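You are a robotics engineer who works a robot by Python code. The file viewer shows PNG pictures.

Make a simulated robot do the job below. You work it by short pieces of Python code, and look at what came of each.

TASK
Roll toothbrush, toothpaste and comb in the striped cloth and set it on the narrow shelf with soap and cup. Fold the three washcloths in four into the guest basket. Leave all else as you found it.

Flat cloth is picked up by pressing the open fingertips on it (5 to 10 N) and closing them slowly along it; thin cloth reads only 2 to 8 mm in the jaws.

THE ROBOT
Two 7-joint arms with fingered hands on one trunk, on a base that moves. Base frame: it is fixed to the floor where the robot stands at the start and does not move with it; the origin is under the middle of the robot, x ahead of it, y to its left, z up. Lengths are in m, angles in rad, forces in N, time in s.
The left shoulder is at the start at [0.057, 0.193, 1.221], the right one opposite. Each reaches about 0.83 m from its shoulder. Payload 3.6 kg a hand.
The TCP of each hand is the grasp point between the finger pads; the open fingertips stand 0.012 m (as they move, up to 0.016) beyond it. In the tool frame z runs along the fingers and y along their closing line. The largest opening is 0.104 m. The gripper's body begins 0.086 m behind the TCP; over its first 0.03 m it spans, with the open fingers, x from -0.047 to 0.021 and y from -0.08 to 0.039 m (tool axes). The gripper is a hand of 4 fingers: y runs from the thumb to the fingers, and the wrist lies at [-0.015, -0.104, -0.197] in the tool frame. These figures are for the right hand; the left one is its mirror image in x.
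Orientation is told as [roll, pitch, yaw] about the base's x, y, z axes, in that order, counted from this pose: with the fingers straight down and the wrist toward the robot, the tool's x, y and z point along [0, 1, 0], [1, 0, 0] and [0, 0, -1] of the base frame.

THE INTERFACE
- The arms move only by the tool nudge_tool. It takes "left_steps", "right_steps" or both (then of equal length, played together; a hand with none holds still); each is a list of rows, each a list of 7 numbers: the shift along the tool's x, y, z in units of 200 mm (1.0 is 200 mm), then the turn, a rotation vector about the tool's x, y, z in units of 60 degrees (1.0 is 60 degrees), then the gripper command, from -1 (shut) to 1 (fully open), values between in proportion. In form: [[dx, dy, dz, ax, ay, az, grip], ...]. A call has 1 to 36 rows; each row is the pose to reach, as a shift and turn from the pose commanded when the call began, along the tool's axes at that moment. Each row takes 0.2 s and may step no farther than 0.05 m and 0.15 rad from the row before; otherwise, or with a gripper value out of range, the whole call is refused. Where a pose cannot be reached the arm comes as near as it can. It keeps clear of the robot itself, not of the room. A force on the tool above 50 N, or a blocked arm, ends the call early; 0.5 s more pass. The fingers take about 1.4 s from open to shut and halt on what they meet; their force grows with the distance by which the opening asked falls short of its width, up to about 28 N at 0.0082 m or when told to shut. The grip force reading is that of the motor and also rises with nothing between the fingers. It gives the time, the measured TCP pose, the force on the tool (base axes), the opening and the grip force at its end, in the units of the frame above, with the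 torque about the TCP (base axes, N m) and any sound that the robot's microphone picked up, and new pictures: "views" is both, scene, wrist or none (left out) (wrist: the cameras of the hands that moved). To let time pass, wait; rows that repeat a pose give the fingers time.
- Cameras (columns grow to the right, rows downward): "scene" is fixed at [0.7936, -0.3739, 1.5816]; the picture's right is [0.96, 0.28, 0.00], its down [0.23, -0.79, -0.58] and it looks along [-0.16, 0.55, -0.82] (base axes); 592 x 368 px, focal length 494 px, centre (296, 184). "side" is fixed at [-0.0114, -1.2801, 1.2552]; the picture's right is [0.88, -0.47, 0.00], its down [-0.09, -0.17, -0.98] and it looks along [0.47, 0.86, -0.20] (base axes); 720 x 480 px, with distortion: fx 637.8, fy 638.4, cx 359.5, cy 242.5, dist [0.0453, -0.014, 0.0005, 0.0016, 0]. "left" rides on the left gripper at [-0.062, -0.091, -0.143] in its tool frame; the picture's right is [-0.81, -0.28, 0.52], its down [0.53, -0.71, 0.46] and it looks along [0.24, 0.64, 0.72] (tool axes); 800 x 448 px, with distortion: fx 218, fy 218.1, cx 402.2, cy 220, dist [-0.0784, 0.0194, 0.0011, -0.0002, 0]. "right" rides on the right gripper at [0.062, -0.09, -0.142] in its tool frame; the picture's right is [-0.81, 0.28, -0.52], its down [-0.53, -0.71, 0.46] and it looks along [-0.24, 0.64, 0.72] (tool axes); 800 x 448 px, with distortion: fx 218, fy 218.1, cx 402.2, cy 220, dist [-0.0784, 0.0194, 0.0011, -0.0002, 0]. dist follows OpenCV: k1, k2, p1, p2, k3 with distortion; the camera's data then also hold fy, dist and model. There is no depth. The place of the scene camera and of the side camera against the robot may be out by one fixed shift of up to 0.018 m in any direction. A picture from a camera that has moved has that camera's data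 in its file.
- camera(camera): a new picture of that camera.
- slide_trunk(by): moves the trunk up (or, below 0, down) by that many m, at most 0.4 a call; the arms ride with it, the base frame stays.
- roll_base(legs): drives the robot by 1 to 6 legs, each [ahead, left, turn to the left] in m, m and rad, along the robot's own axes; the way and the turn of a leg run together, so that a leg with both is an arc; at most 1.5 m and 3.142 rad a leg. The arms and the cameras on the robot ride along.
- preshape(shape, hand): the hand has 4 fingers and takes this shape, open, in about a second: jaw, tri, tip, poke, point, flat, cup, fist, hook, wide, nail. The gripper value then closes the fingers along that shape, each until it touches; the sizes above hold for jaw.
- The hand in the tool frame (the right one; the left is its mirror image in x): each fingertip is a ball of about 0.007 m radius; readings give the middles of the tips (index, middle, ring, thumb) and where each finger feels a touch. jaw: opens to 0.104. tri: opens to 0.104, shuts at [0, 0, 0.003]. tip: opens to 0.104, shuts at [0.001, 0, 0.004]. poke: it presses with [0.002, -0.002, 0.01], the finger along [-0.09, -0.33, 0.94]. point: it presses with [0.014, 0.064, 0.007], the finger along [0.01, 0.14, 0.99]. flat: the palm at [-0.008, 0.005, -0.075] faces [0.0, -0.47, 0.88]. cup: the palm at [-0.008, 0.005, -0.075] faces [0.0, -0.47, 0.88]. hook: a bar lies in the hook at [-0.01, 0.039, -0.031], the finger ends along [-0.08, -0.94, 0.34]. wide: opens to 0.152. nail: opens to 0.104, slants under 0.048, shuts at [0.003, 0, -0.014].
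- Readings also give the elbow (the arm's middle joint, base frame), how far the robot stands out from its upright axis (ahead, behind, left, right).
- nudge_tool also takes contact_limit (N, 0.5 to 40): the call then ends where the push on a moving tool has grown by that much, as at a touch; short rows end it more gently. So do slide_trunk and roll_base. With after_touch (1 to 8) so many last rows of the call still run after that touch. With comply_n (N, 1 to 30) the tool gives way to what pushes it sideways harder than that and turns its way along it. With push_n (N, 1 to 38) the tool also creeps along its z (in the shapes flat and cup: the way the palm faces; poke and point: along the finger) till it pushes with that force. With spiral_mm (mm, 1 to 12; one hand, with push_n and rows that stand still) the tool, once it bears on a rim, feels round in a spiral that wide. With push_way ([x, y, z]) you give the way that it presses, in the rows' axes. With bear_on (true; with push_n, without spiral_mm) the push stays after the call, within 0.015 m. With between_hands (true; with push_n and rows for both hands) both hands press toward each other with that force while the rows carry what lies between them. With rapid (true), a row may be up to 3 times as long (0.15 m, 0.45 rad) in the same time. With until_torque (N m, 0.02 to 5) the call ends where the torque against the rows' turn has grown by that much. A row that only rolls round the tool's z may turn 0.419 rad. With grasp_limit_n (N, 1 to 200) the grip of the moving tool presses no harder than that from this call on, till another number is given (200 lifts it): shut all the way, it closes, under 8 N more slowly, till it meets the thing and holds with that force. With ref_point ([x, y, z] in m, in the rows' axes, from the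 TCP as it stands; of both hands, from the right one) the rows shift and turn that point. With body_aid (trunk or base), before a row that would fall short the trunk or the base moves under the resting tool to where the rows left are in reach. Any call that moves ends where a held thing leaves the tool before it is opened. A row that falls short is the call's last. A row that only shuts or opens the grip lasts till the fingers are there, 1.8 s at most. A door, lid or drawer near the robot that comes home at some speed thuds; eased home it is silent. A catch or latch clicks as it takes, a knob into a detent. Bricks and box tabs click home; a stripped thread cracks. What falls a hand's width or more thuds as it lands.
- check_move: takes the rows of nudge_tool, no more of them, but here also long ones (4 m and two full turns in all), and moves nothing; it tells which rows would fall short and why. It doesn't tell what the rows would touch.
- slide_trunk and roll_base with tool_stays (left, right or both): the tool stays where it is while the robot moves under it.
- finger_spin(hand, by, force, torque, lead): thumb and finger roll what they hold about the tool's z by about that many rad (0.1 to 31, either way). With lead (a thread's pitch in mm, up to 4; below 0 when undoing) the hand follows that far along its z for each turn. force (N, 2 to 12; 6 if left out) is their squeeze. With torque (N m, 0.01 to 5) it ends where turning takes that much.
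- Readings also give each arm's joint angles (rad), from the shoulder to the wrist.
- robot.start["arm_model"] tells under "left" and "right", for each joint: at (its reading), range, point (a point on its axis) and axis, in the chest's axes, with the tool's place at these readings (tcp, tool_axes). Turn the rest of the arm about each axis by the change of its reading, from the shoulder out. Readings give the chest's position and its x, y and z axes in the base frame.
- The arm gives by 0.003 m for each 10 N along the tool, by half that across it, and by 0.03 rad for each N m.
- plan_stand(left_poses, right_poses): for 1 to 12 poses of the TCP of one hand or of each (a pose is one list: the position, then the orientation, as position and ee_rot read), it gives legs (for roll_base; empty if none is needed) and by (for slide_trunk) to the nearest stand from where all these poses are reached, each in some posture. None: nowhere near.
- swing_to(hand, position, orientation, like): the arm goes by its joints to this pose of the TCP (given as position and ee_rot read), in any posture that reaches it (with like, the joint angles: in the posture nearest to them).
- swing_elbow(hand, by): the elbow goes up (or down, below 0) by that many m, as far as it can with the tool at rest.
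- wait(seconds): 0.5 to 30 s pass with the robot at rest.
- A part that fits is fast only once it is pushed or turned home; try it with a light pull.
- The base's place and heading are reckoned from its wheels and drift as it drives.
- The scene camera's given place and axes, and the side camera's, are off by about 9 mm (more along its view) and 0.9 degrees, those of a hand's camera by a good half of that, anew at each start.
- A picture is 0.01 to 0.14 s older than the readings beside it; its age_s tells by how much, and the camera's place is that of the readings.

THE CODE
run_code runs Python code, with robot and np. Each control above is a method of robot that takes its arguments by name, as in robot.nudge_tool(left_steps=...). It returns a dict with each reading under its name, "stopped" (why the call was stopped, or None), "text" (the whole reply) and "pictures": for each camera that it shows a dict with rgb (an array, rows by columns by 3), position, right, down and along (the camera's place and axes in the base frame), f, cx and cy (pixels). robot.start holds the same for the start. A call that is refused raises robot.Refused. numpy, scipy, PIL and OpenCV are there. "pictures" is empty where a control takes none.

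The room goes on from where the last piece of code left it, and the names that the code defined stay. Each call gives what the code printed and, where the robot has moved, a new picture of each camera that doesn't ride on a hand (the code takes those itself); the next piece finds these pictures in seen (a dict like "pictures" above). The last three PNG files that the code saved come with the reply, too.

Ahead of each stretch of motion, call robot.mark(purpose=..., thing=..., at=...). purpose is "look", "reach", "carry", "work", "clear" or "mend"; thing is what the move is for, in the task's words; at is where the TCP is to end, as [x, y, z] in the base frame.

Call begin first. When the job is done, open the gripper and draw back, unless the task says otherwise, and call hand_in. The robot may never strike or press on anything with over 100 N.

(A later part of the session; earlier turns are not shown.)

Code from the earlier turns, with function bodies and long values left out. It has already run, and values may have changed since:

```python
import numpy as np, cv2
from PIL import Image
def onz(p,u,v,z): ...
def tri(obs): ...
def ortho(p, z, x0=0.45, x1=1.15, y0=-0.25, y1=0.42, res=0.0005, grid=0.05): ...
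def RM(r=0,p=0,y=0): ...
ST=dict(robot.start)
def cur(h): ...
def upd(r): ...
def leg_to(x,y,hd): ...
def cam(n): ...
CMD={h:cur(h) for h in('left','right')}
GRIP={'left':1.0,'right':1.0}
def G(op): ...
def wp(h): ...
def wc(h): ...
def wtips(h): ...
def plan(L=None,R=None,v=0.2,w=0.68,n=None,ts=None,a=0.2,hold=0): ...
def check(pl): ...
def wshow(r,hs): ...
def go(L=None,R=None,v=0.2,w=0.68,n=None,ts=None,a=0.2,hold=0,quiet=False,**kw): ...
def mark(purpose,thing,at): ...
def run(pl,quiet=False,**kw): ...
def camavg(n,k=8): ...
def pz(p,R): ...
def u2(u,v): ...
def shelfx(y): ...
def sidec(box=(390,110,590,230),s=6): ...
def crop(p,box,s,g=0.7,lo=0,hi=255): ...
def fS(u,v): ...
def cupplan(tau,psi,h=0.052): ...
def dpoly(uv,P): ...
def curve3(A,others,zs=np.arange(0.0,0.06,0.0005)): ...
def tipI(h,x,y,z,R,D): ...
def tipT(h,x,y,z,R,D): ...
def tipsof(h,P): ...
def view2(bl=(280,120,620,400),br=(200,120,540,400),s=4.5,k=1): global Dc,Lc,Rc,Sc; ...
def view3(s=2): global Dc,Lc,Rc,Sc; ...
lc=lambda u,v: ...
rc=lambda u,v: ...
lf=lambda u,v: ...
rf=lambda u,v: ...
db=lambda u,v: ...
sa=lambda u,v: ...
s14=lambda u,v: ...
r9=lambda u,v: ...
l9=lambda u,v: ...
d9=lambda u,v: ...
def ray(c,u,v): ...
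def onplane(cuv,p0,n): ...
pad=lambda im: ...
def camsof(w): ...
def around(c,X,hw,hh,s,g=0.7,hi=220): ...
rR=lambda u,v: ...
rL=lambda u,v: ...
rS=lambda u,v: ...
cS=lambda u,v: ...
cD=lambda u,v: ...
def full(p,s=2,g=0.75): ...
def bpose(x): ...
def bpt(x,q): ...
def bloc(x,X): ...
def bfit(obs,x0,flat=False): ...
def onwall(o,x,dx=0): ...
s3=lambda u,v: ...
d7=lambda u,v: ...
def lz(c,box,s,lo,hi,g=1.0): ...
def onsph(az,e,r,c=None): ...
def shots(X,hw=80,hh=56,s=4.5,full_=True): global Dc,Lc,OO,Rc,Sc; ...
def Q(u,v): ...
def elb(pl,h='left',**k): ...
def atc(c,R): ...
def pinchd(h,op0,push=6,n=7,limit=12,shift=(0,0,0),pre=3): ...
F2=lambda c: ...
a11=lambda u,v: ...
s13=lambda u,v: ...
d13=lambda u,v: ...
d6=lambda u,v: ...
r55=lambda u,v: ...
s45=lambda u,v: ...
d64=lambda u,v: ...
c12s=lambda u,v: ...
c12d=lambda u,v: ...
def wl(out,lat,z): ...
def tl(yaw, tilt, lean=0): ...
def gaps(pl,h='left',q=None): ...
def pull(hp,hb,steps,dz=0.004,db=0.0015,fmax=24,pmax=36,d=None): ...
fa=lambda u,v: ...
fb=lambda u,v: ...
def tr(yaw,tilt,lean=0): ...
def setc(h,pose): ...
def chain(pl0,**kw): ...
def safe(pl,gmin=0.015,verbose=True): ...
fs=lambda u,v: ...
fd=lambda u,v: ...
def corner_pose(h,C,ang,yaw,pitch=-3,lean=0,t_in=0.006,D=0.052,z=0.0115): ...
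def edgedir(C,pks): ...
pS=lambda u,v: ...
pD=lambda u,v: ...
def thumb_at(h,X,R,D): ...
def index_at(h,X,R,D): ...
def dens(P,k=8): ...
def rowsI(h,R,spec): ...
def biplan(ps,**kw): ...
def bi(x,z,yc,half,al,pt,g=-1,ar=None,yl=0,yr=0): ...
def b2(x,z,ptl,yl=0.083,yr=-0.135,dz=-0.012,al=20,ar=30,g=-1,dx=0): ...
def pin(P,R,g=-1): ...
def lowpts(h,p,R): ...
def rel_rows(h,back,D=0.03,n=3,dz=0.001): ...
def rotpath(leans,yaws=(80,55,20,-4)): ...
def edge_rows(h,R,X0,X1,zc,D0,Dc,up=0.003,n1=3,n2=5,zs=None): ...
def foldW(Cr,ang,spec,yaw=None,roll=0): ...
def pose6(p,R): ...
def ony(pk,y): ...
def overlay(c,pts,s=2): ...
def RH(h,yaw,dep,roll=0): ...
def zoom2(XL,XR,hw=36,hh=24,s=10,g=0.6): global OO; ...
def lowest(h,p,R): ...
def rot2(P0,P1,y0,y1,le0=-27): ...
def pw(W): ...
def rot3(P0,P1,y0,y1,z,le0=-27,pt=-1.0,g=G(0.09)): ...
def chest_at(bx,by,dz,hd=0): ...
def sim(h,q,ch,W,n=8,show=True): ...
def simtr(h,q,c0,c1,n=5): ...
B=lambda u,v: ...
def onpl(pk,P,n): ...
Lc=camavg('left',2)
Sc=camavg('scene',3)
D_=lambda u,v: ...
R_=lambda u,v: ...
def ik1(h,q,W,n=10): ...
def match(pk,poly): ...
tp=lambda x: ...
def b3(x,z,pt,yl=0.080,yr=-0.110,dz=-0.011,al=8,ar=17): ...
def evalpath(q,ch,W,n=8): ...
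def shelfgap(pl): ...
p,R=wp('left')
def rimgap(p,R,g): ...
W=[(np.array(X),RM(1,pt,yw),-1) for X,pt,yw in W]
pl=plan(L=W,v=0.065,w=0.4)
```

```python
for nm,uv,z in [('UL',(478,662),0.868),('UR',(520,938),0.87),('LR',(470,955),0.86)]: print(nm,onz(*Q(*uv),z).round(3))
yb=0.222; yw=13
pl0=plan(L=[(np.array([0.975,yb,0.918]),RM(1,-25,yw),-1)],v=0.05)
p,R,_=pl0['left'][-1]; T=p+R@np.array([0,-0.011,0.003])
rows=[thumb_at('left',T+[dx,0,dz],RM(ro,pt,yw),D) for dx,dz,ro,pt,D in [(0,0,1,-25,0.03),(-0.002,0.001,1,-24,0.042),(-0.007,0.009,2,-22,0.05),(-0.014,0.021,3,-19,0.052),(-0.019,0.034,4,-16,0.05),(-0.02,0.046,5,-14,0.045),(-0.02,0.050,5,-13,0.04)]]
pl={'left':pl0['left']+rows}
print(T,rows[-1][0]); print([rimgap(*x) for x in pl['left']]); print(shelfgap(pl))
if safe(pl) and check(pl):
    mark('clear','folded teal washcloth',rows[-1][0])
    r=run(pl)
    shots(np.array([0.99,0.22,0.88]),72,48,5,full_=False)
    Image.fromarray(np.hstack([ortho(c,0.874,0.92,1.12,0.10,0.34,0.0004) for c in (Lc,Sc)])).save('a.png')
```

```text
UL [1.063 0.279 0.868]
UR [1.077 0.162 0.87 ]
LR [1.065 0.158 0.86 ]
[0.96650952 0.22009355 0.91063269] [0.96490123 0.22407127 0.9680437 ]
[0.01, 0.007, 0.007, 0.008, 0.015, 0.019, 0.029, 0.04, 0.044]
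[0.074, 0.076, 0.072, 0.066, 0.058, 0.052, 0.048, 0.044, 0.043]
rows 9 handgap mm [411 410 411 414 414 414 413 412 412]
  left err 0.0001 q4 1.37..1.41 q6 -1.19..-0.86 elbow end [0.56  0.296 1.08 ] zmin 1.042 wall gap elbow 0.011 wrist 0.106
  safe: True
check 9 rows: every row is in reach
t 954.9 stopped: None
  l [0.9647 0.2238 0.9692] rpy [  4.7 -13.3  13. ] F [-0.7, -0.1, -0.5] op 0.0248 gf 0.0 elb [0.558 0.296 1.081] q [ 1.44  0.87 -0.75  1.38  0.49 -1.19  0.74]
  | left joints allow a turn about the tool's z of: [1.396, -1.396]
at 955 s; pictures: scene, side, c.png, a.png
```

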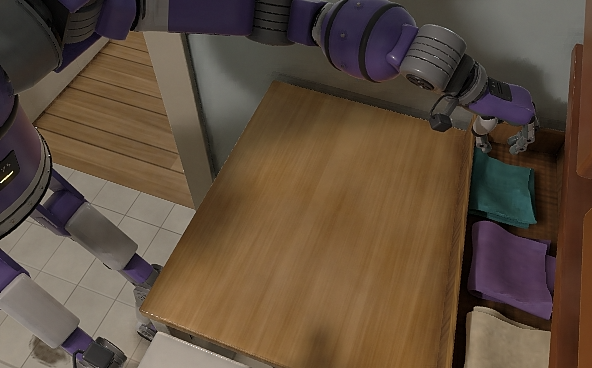

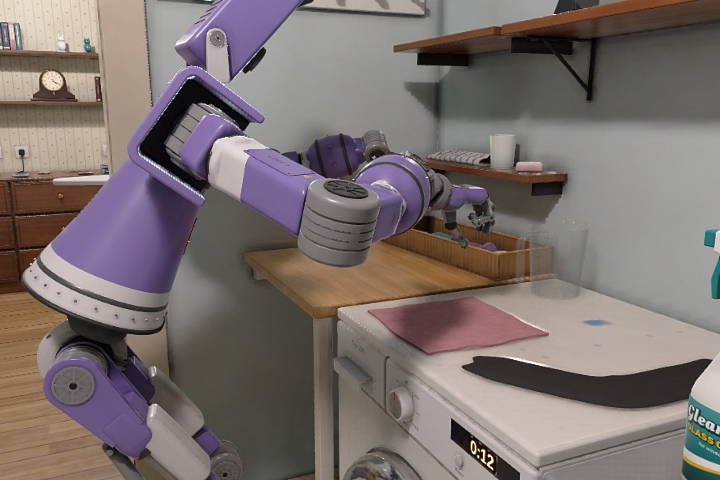

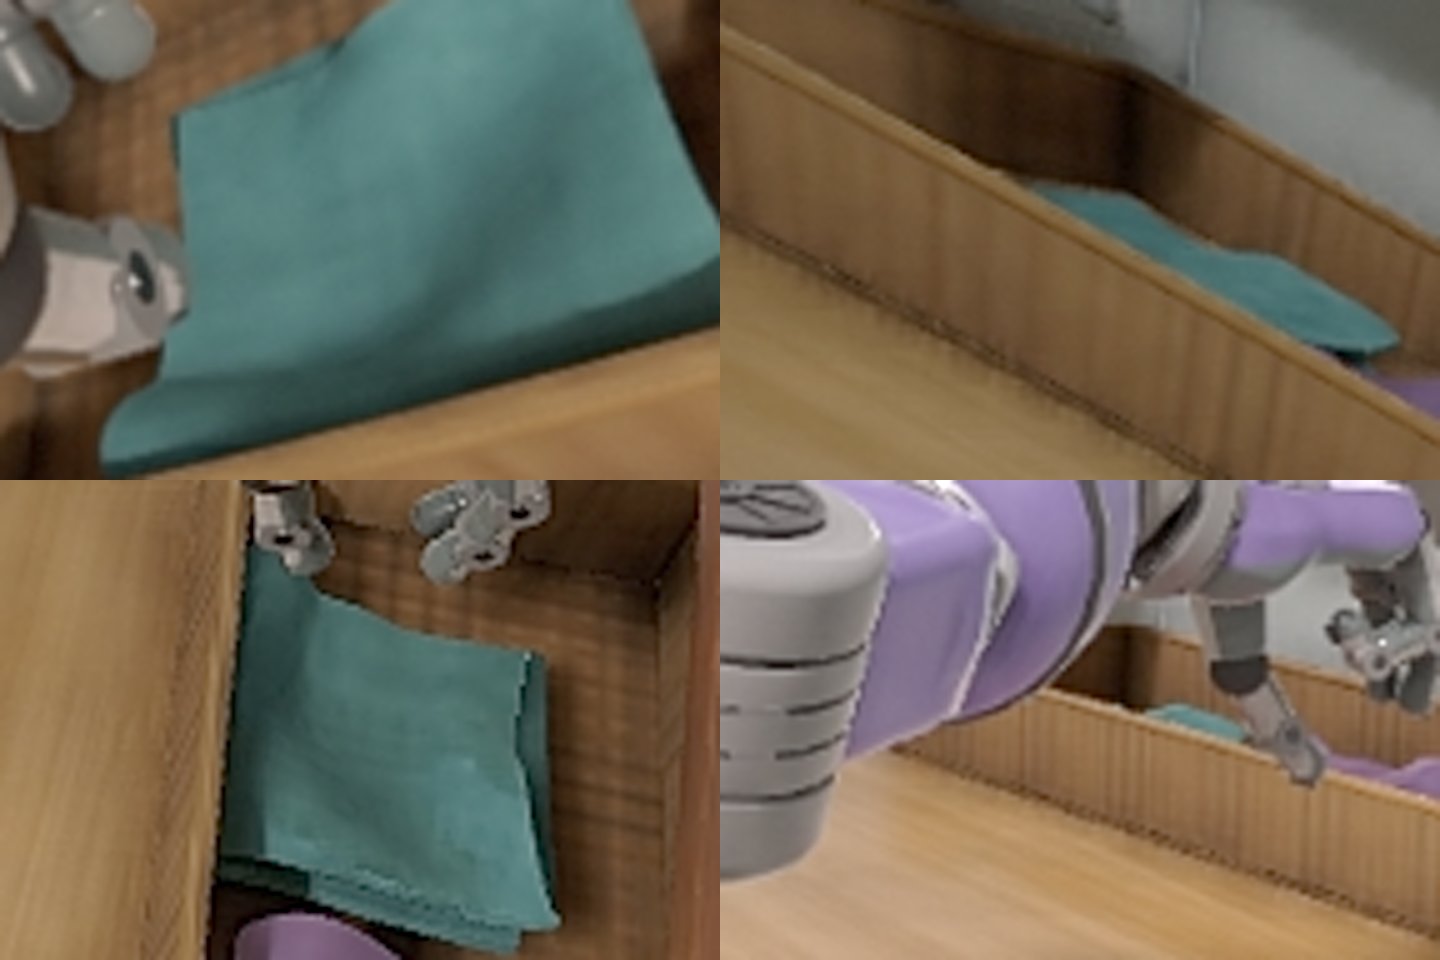

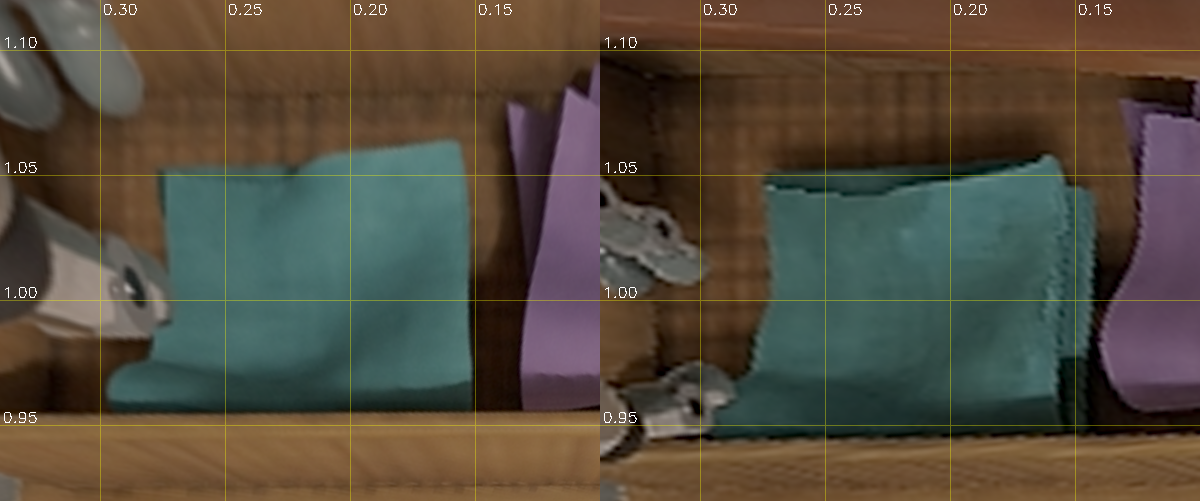

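```python
yb=0.215; yw=11
RB=RM(2,-11,yw)
W=[(np.array([0.992,0.219,0.945]),RM(3,-12,12),G(0.008)),(np.array([1.004,yb,0.893]),RB,-1)]
pl=plan(L=W,v=0.1)
pl2=chain(pl,L=[(np.array([1.004,yb,0.879]),RB,-1),(np.array([1.036,yb+0.003,0.879]),RM(2,-18,yw),-1)])
print([rimgap(*x) for x in pl2['left']]); print(shelfgap(pl2))
if safe(pl2) and check(pl2):
    mark('work','folded teal washcloth: slide it flat in the basket',np.array([1.036,yb+0.003,0.879]))
    r=run(pl,quiet=True,grasp_limit_n=8)
    r=go(L=[(np.array([1.004,yb,0.874]),RB,-1)],n=6,a=0,contact_limit=3); print(wtips('left').round(4))
    z=wp('left')[0][2]-0.001
    if 0.872<z<0.890:
        pl=plan(L=[(np.array([1.036,yb+0.003,z]),RM(2,-18,yw),-1)],v=0.05)
        if safe(pl) and check(pl): r=run(pl)
    shots(np.array([1.015,0.215,0.88]),72,48,5,full_=False)
    Image.fromarray(np.hstack([ortho(c,0.874,0.92,1.12,0.10,0.34,0.0004) for c in (Lc,Sc)])).save('a.png')
```

```text
[0.044, 0.045, 0.044, 0.039, 0.033, 0.021, 0.018, 0.032]
[0.04, 0.03, 0.027, 0.031, 0.04, 0.053, 0.059, 0.069]
rows 8 handgap mm [414 417 419 420 420 420 420 427]
  left err 0.0002 q4 0.82..1.34 q6 -1.18..-0.71 elbow end [0.591 0.232 1.058] zmin 1.058 wall gap elbow 0.020 wrist 0.102
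  safe: True
check 8 rows: every row is in reach
t 958.8 stopped: stopped in row 6 (left hand): the force on the tool changed by as much as was asked; the commanded pose now lies on the row's line, as far along as the tool got
  l [1.0034 0.216  0.8787] rpy [  2.1 -11.3  10.8] F [-0.2, 0.1, 2.8] op 0.0 gf 8.0 elb [0.579 0.25  1.059] q [ 1.43  0.69 -0.76  0.98  0.5  -0.89  0.61]
  | left joints allow a turn about the tool's z of: [0.698, -0.873]
  | stopped in row 6 (left hand): the force on the tool changed by as much as was asked; the commanded pose now lies on the row's line, as far along as the tool got
[[1.0076 0.207  0.875 ]
 [1.0036 0.2257 0.8763]
 [0.9816 0.2336 0.9422]
 [1.001  0.2156 0.8764]]
rows 5 handgap mm [422 423 425 426 427]
  left err 0.0001 q4 0.82..0.97 q6 -0.87..-0.71 elbow end [0.591 0.23  1.057] zmin 1.056 wall gap elbow 0.062 wrist 0.101
  safe: True
check 5 rows: every row is in reach
t 960.3 stopped: None
  l [1.0354 0.2167 0.8793] rpy [  1.8 -17.8  11.2] F [-1.3, 0.4, 3.1] op 0.0 gf 7.9 elb [0.59  0.228 1.057] q [ 1.46  0.62 -0.76  0.82  0.39 -0.72  0.64]
  | left joints allow a turn about the tool's z of: [0.349, -0.698]
at 960 s; pictures: scene, side, c.png, a.png
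```

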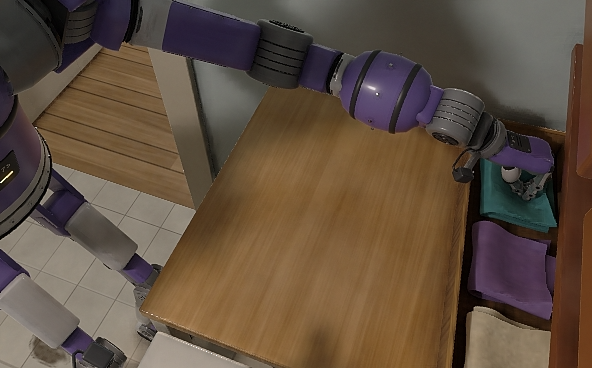

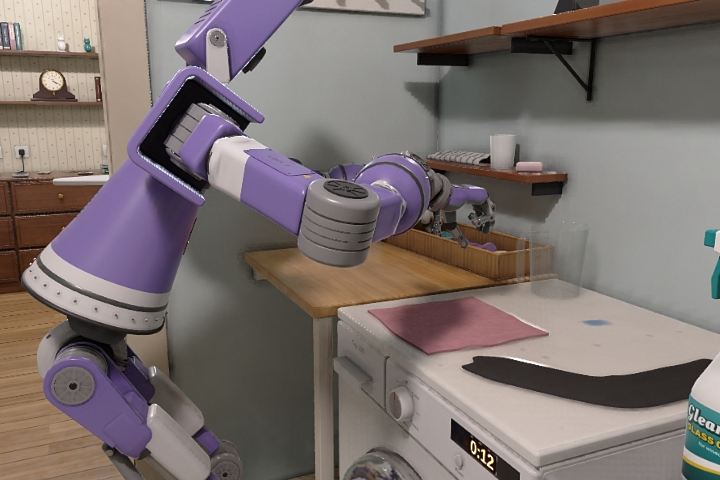

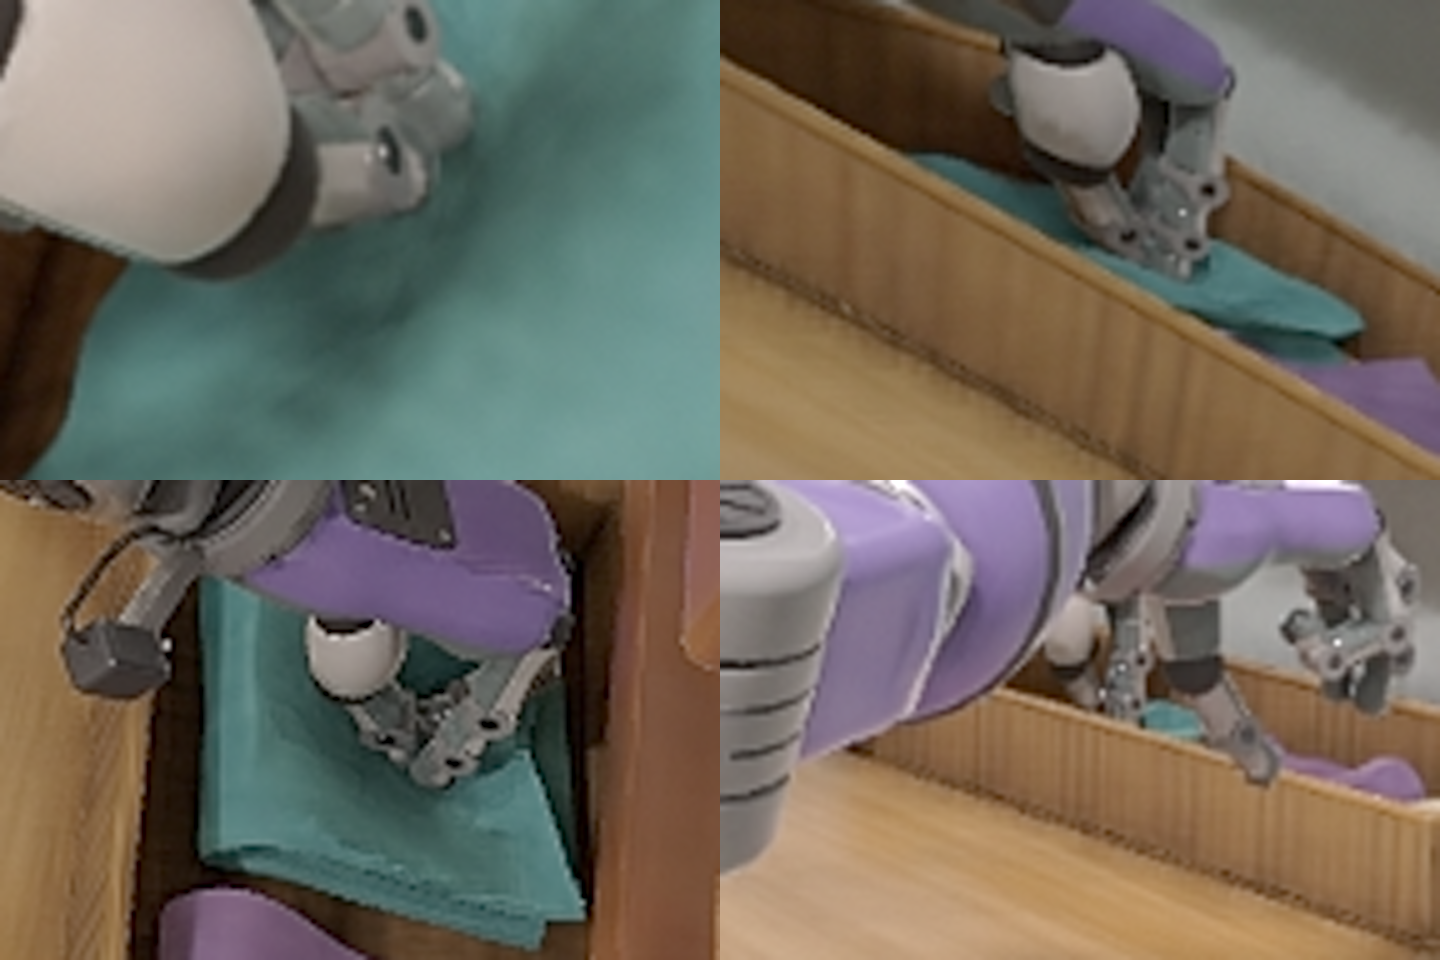

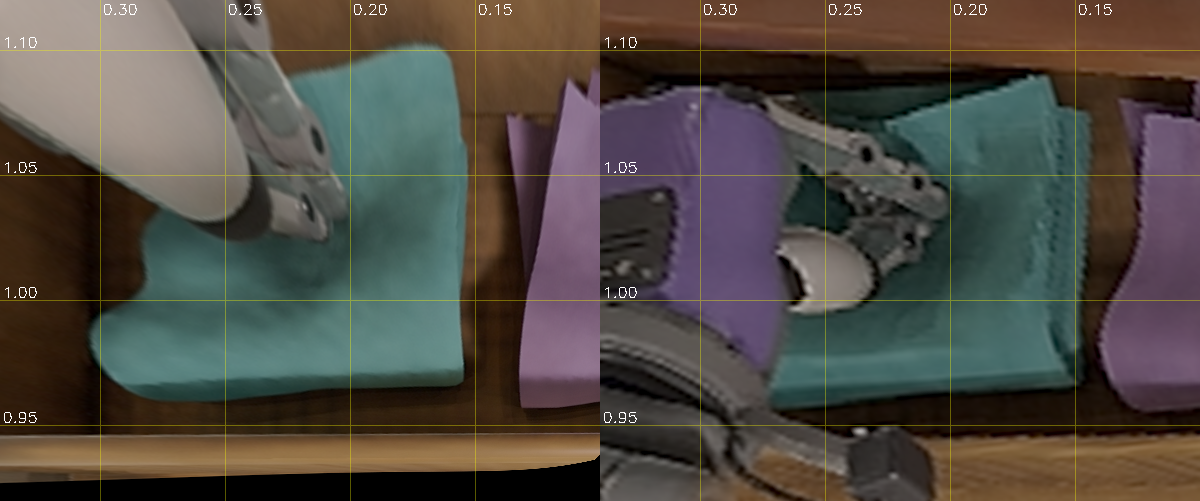

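```python
p,R=wc('left')
W=[(p+[-0.005,0,0.028],RM(2,-18,11),-1),(np.array([0.99,0.198,0.96]),RM(5,-19,13),G(0.02)),(np.array([0.915,0.15,1.0]),RM(8,-18,16),G(0.09))]
pl=plan(L=W,v=0.15); n=len(pl['left'])
pr,Rr=wc('right'); pl['right']=[(pr,Rr,float(GRIP['right']+(1-GRIP['right'])*min(1,(i+1)/(n-1)))) for i in range(n)]
pl['left'][-1]=(pl['left'][-1][0],pl['left'][-1][1],1.0)
print([rimgap(*x) for x in pl['left']]); print(shelfgap(pl))
if safe(pl) and check(pl):
    mark('clear','folded teal washcloth',W[-1][0])
    r=run(pl)
    shots(np.array([1.02,0.14,0.88]),110,74,3.3)
    Image.fromarray(np.vstack([ortho(c,0.874,0.92,1.12,-0.18,0.35,0.0004) for c in (Lc,Sc)])).save('b.png')
```

```text
[0.033, 0.039, 0.045, 0.048, 0.048, 0.049, 0.06, 0.078, 0.088]
[0.064, 0.048, 0.031, 0.024, 0.032, 0.032, 0.038, 0.053, 0.059]
rows 9 handgap mm [426 425 418 402 383 365 344 326 320]
  left err 0.0002 q4 0.84..1.72 q6 -1.54..-0.73 elbow end [0.564 0.282 1.064] zmin 1.058 wall gap elbow 0.031 wrist 0.102
  right err 0.0000 q4 2.18..2.18 q6 -0.84..-0.84 elbow end [ 0.347 -0.553  1.095] zmin 1.095 
  safe: True
check 9 rows: every row is in reach
t 963.1 stopped: None
  l [0.9185 0.15   0.9988] rpy [  8.  -18.   16.2] F [-0.7, 0.4, 1.3] op 0.0985 gf 0.1 elb [0.567 0.279 1.064] q [ 1.41  0.79 -0.75  1.7   0.26 -1.54  0.93]
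  r [ 0.7483 -0.3208  0.9998] rpy [  5.9 -28.2   3.2] F [0.2, 0.2, 0.3] op 0.0979 gf 0.0 elb [ 0.348 -0.551  1.095] q [ 1.39  1.09 -1.02  2.18  0.47 -0.85  1.05]
  | left joints allow a turn about the tool's z of: [2.269, -1.92]
  | right joints allow a turn about the tool's z of: [2.094, -0.524]
at 964 s; pictures: scene, side, c.png, a.png, b.png
```

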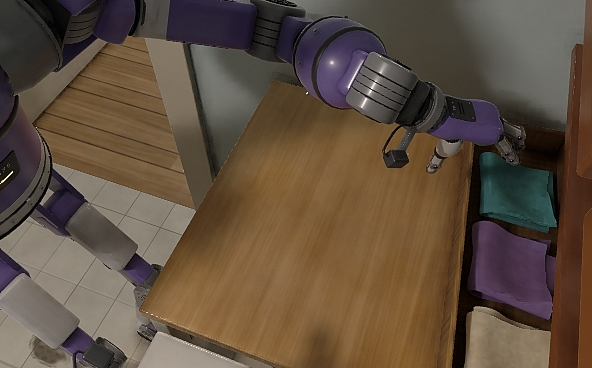

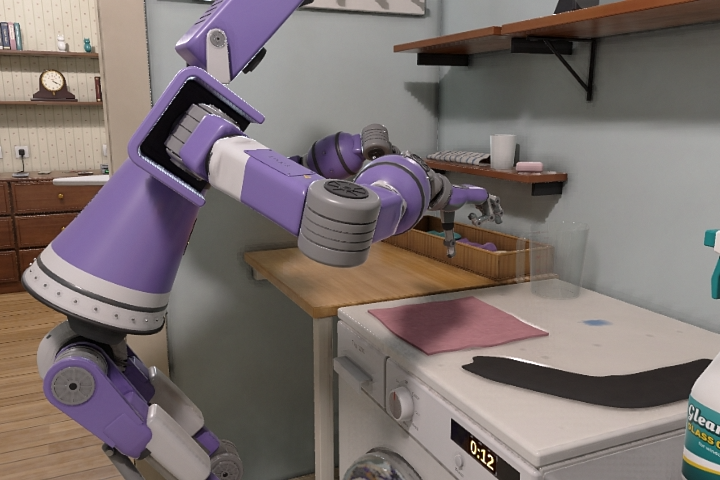

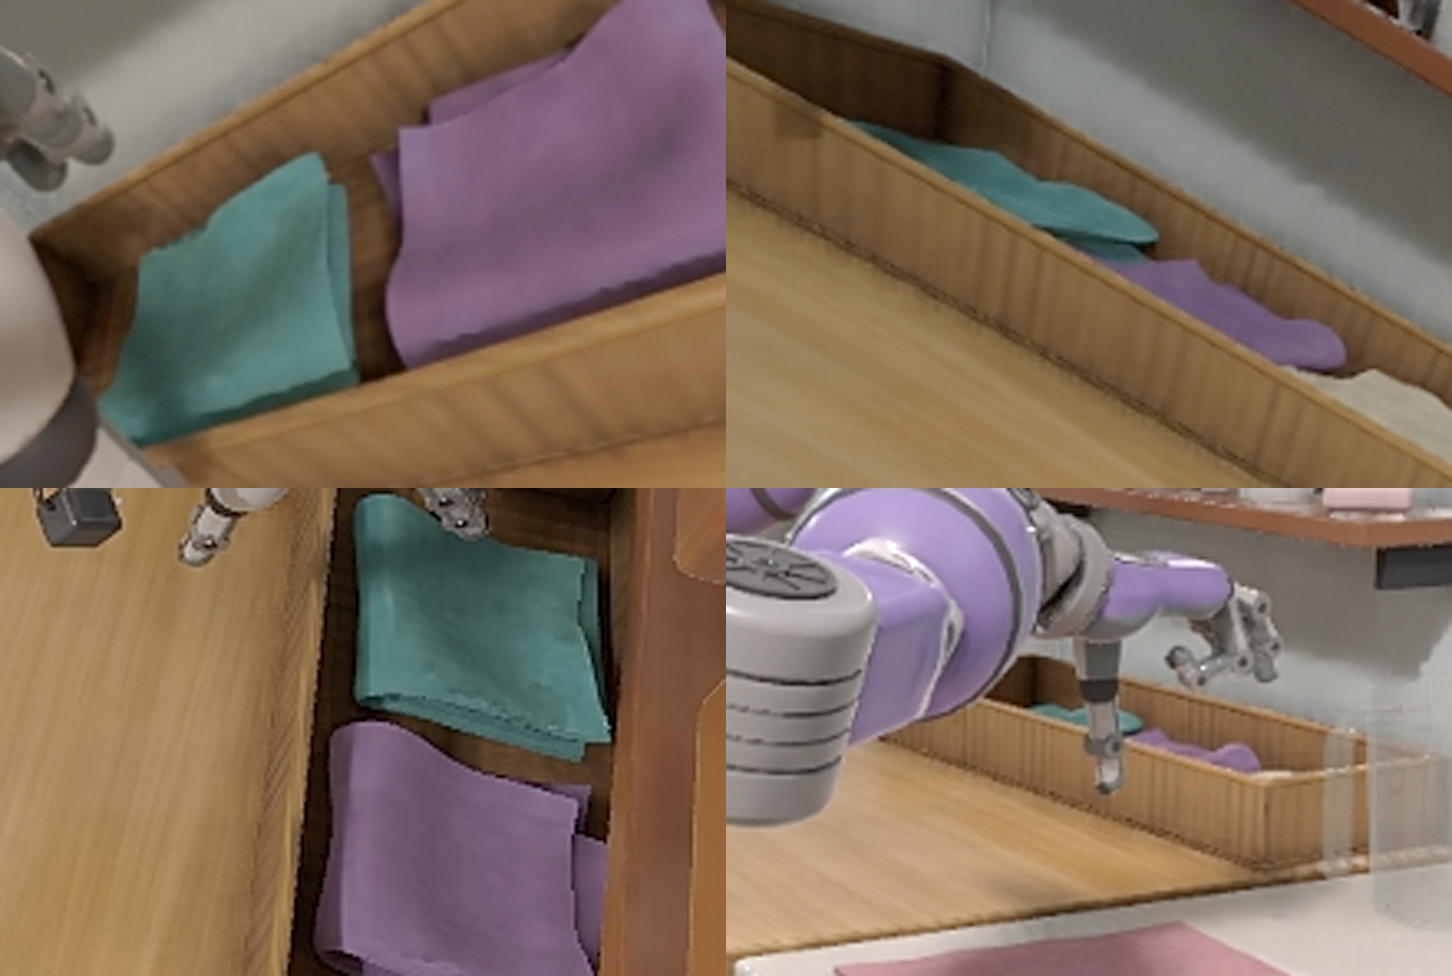

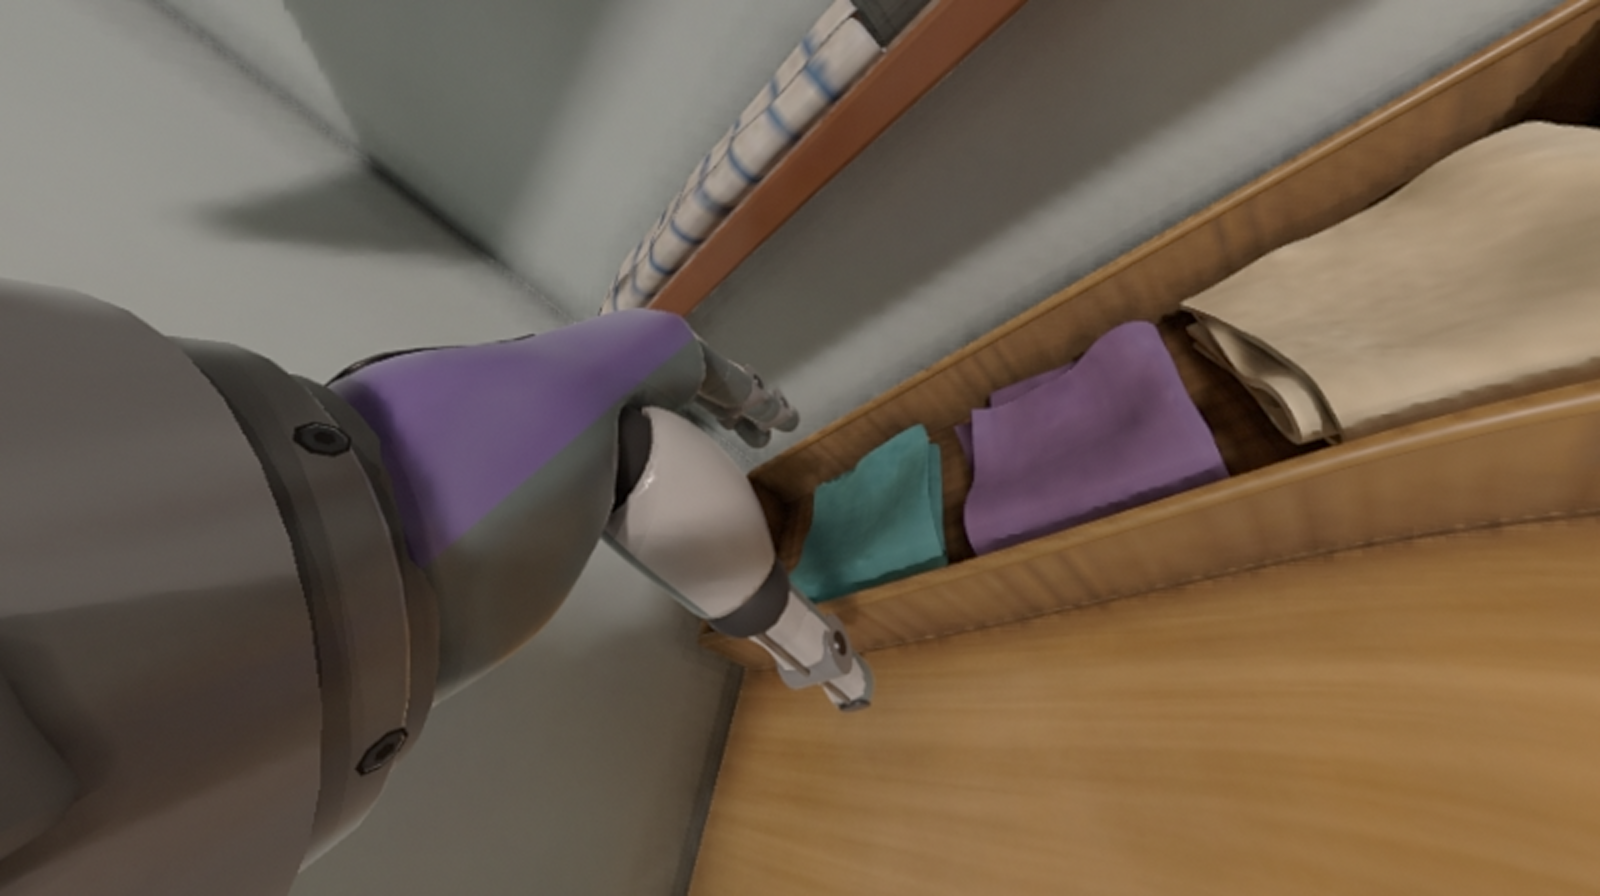

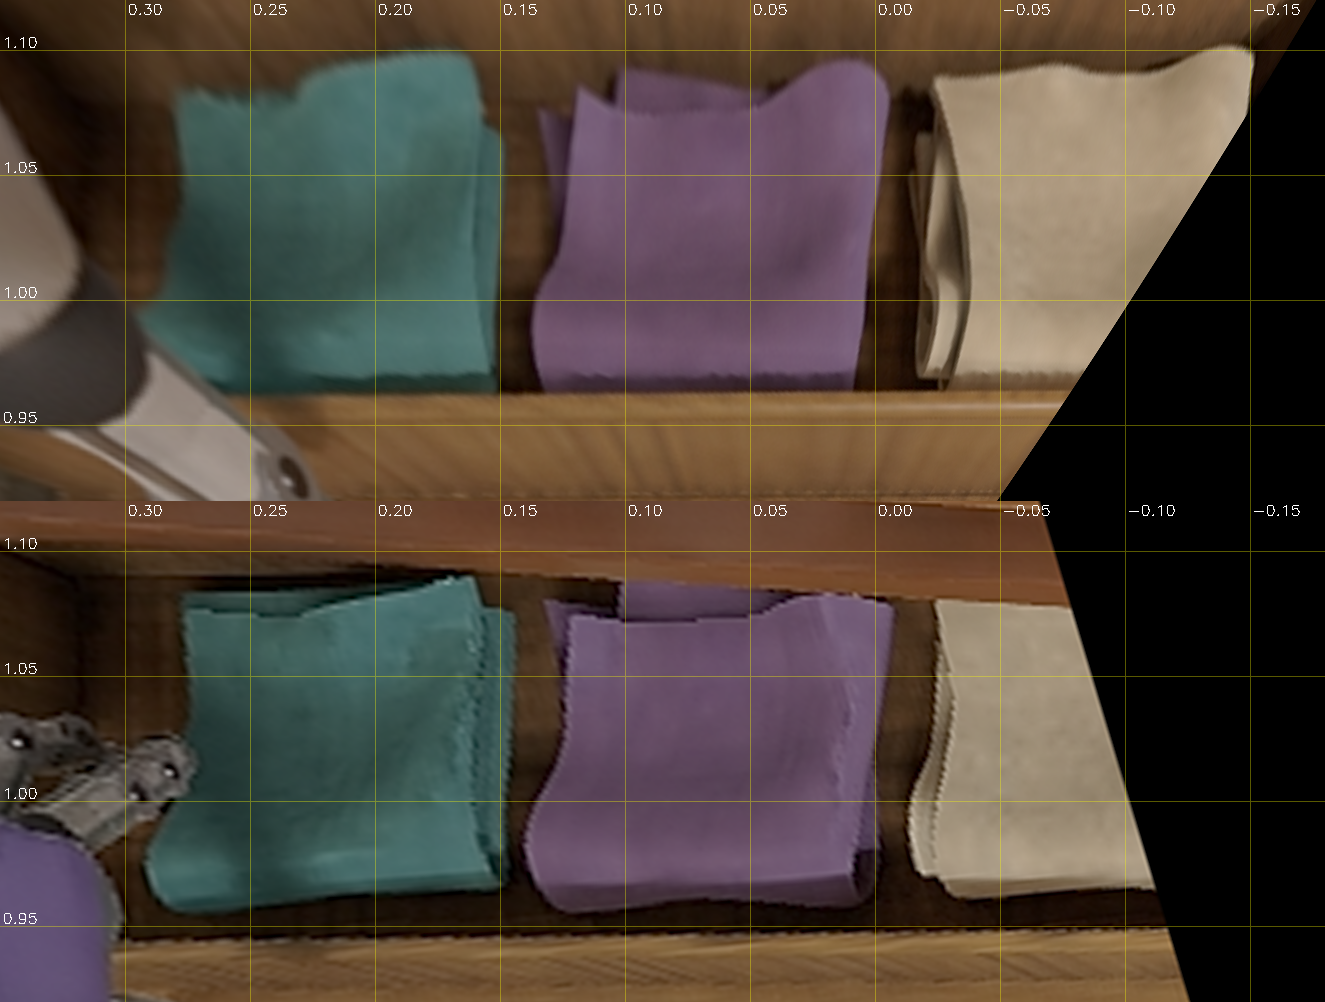

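```python
mark('clear','guest basket',wp('left')[0]+[-0.17,0,0])
r=upd(robot.roll_base(legs=[leg_to(0.055,-0.068,-11.2)])); wshow(r,['left','right'])
for h in ('left','right'): CMD[h]=cur(h)
Lc=camavg('left',2); Rc=camavg('right',2); Sc=camavg('scene',3); Dc=camavg('side',3)
s0=robot.start['pictures']
Image.fromarray(np.vstack([np.hstack([cv2.resize(s0['scene']['rgb'],(720,448)),cv2.resize(Sc['rgb'].astype('u1'),(720,448))]),np.hstack([s0['side']['rgb'],Dc['rgb'].astype('u1')])])).save('a.png')
Image.fromarray(np.vstack([lz(dict(Dc,rgb=s0['side']['rgb']),(370,120,610,300),3,20,200,0.8),lz(Dc,(370,120,610,300),3,20,200,0.8)])).save('b.png')
Image.fromarray(full(Rc,2,0.7)).save('c.png')
```

```text
t 966.1 stopped: None
  l [0.747  0.148  1.0008] rpy [  8.  -18.   16.1] F [-0.5, 0.1, 0.4] op 0.0985 gf 0.1 elb [0.397 0.277 1.065] q [ 1.41  0.79 -0.75  1.7   0.26 -1.54  0.93]
  r [ 0.5755 -0.3221  1.0011] rpy [  5.9 -28.2   2.9] F [0.0, 0.1, 0.2] op 0.0979 gf 0.1 elb [ 0.173 -0.553  1.095] q [ 1.39  1.09 -1.02  2.18  0.47 -0.85  1.05]
at 967 s; pictures: scene, side, a.png, b.png, c.png
```

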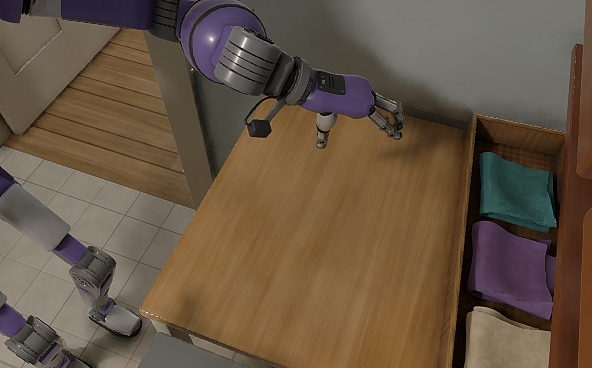

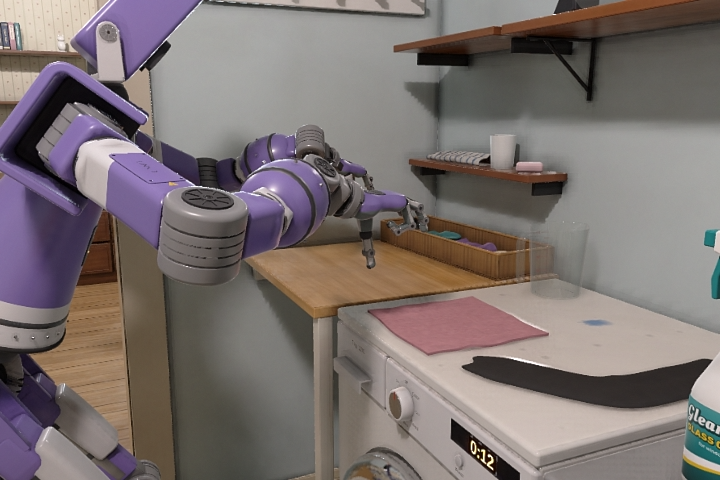

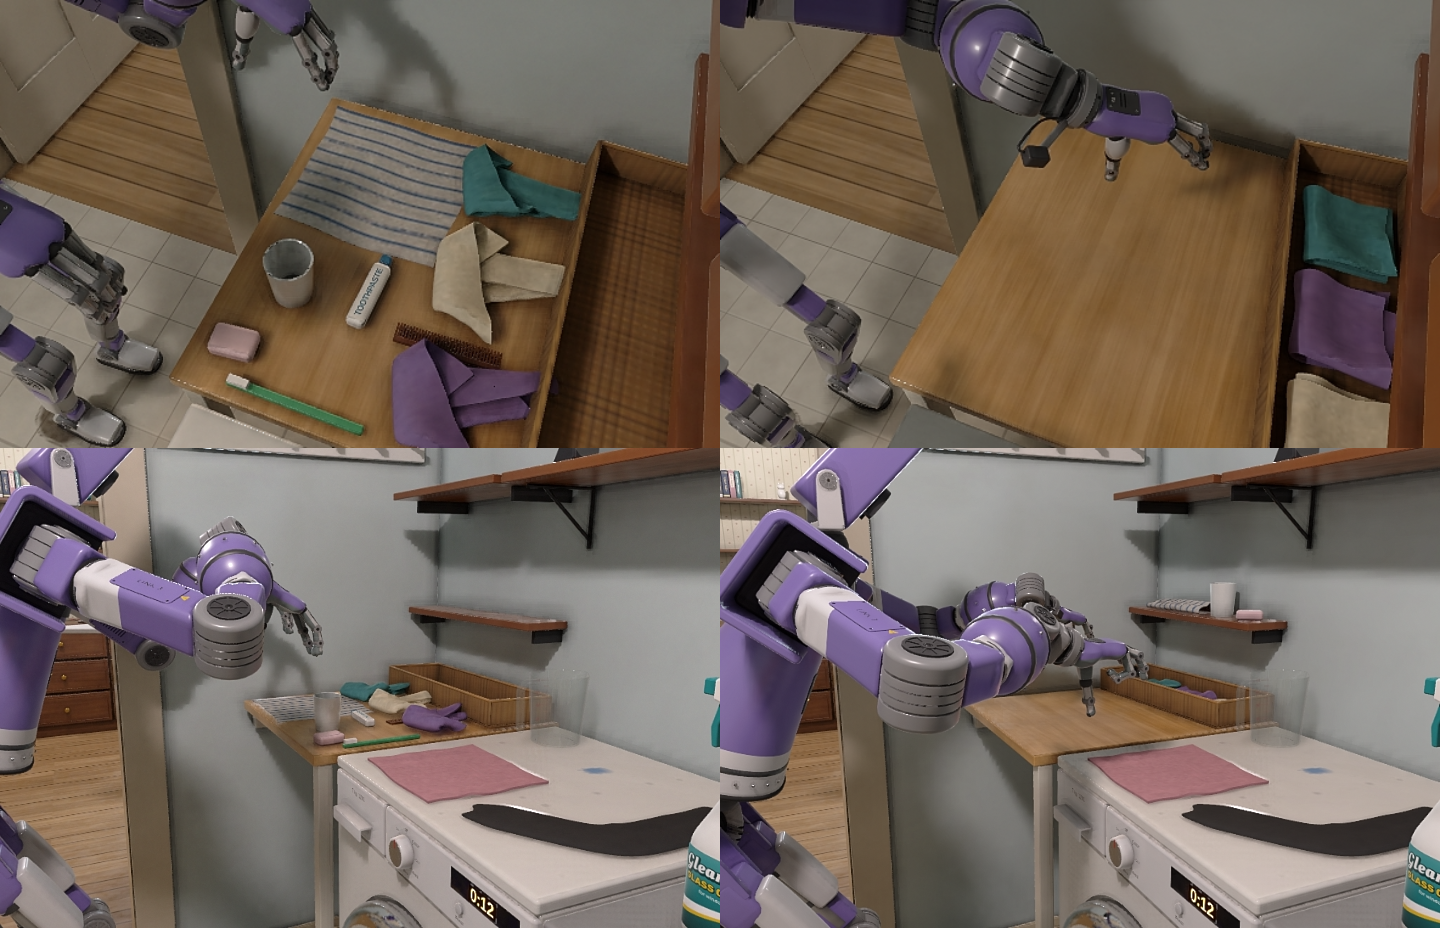

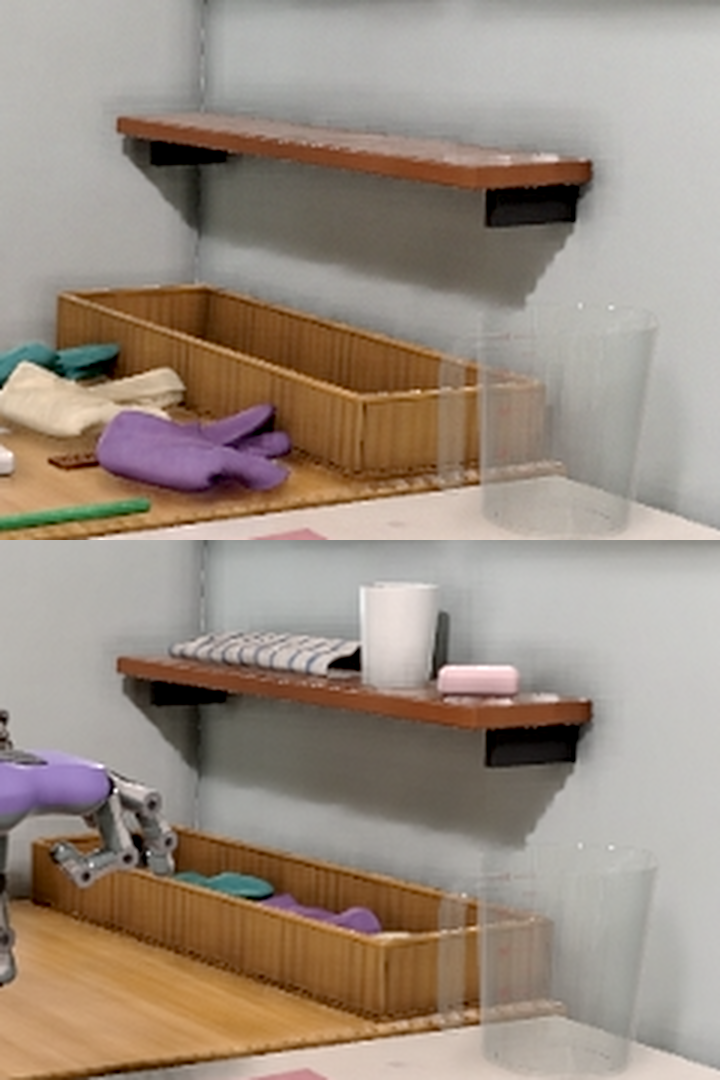

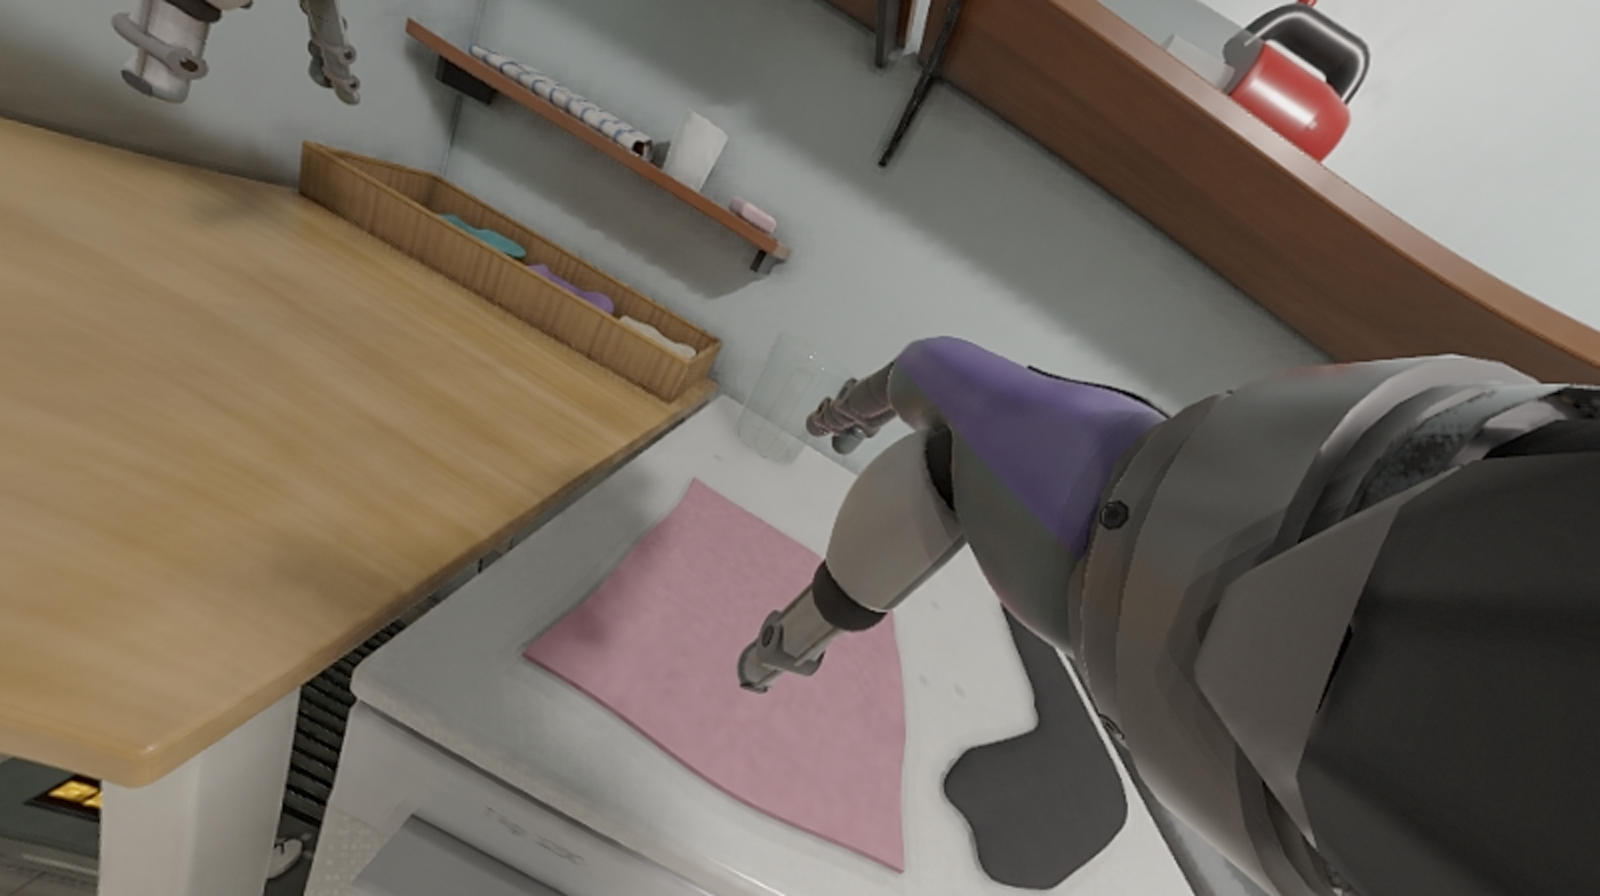

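Request:
hand_in()

```text
Handed in.
```

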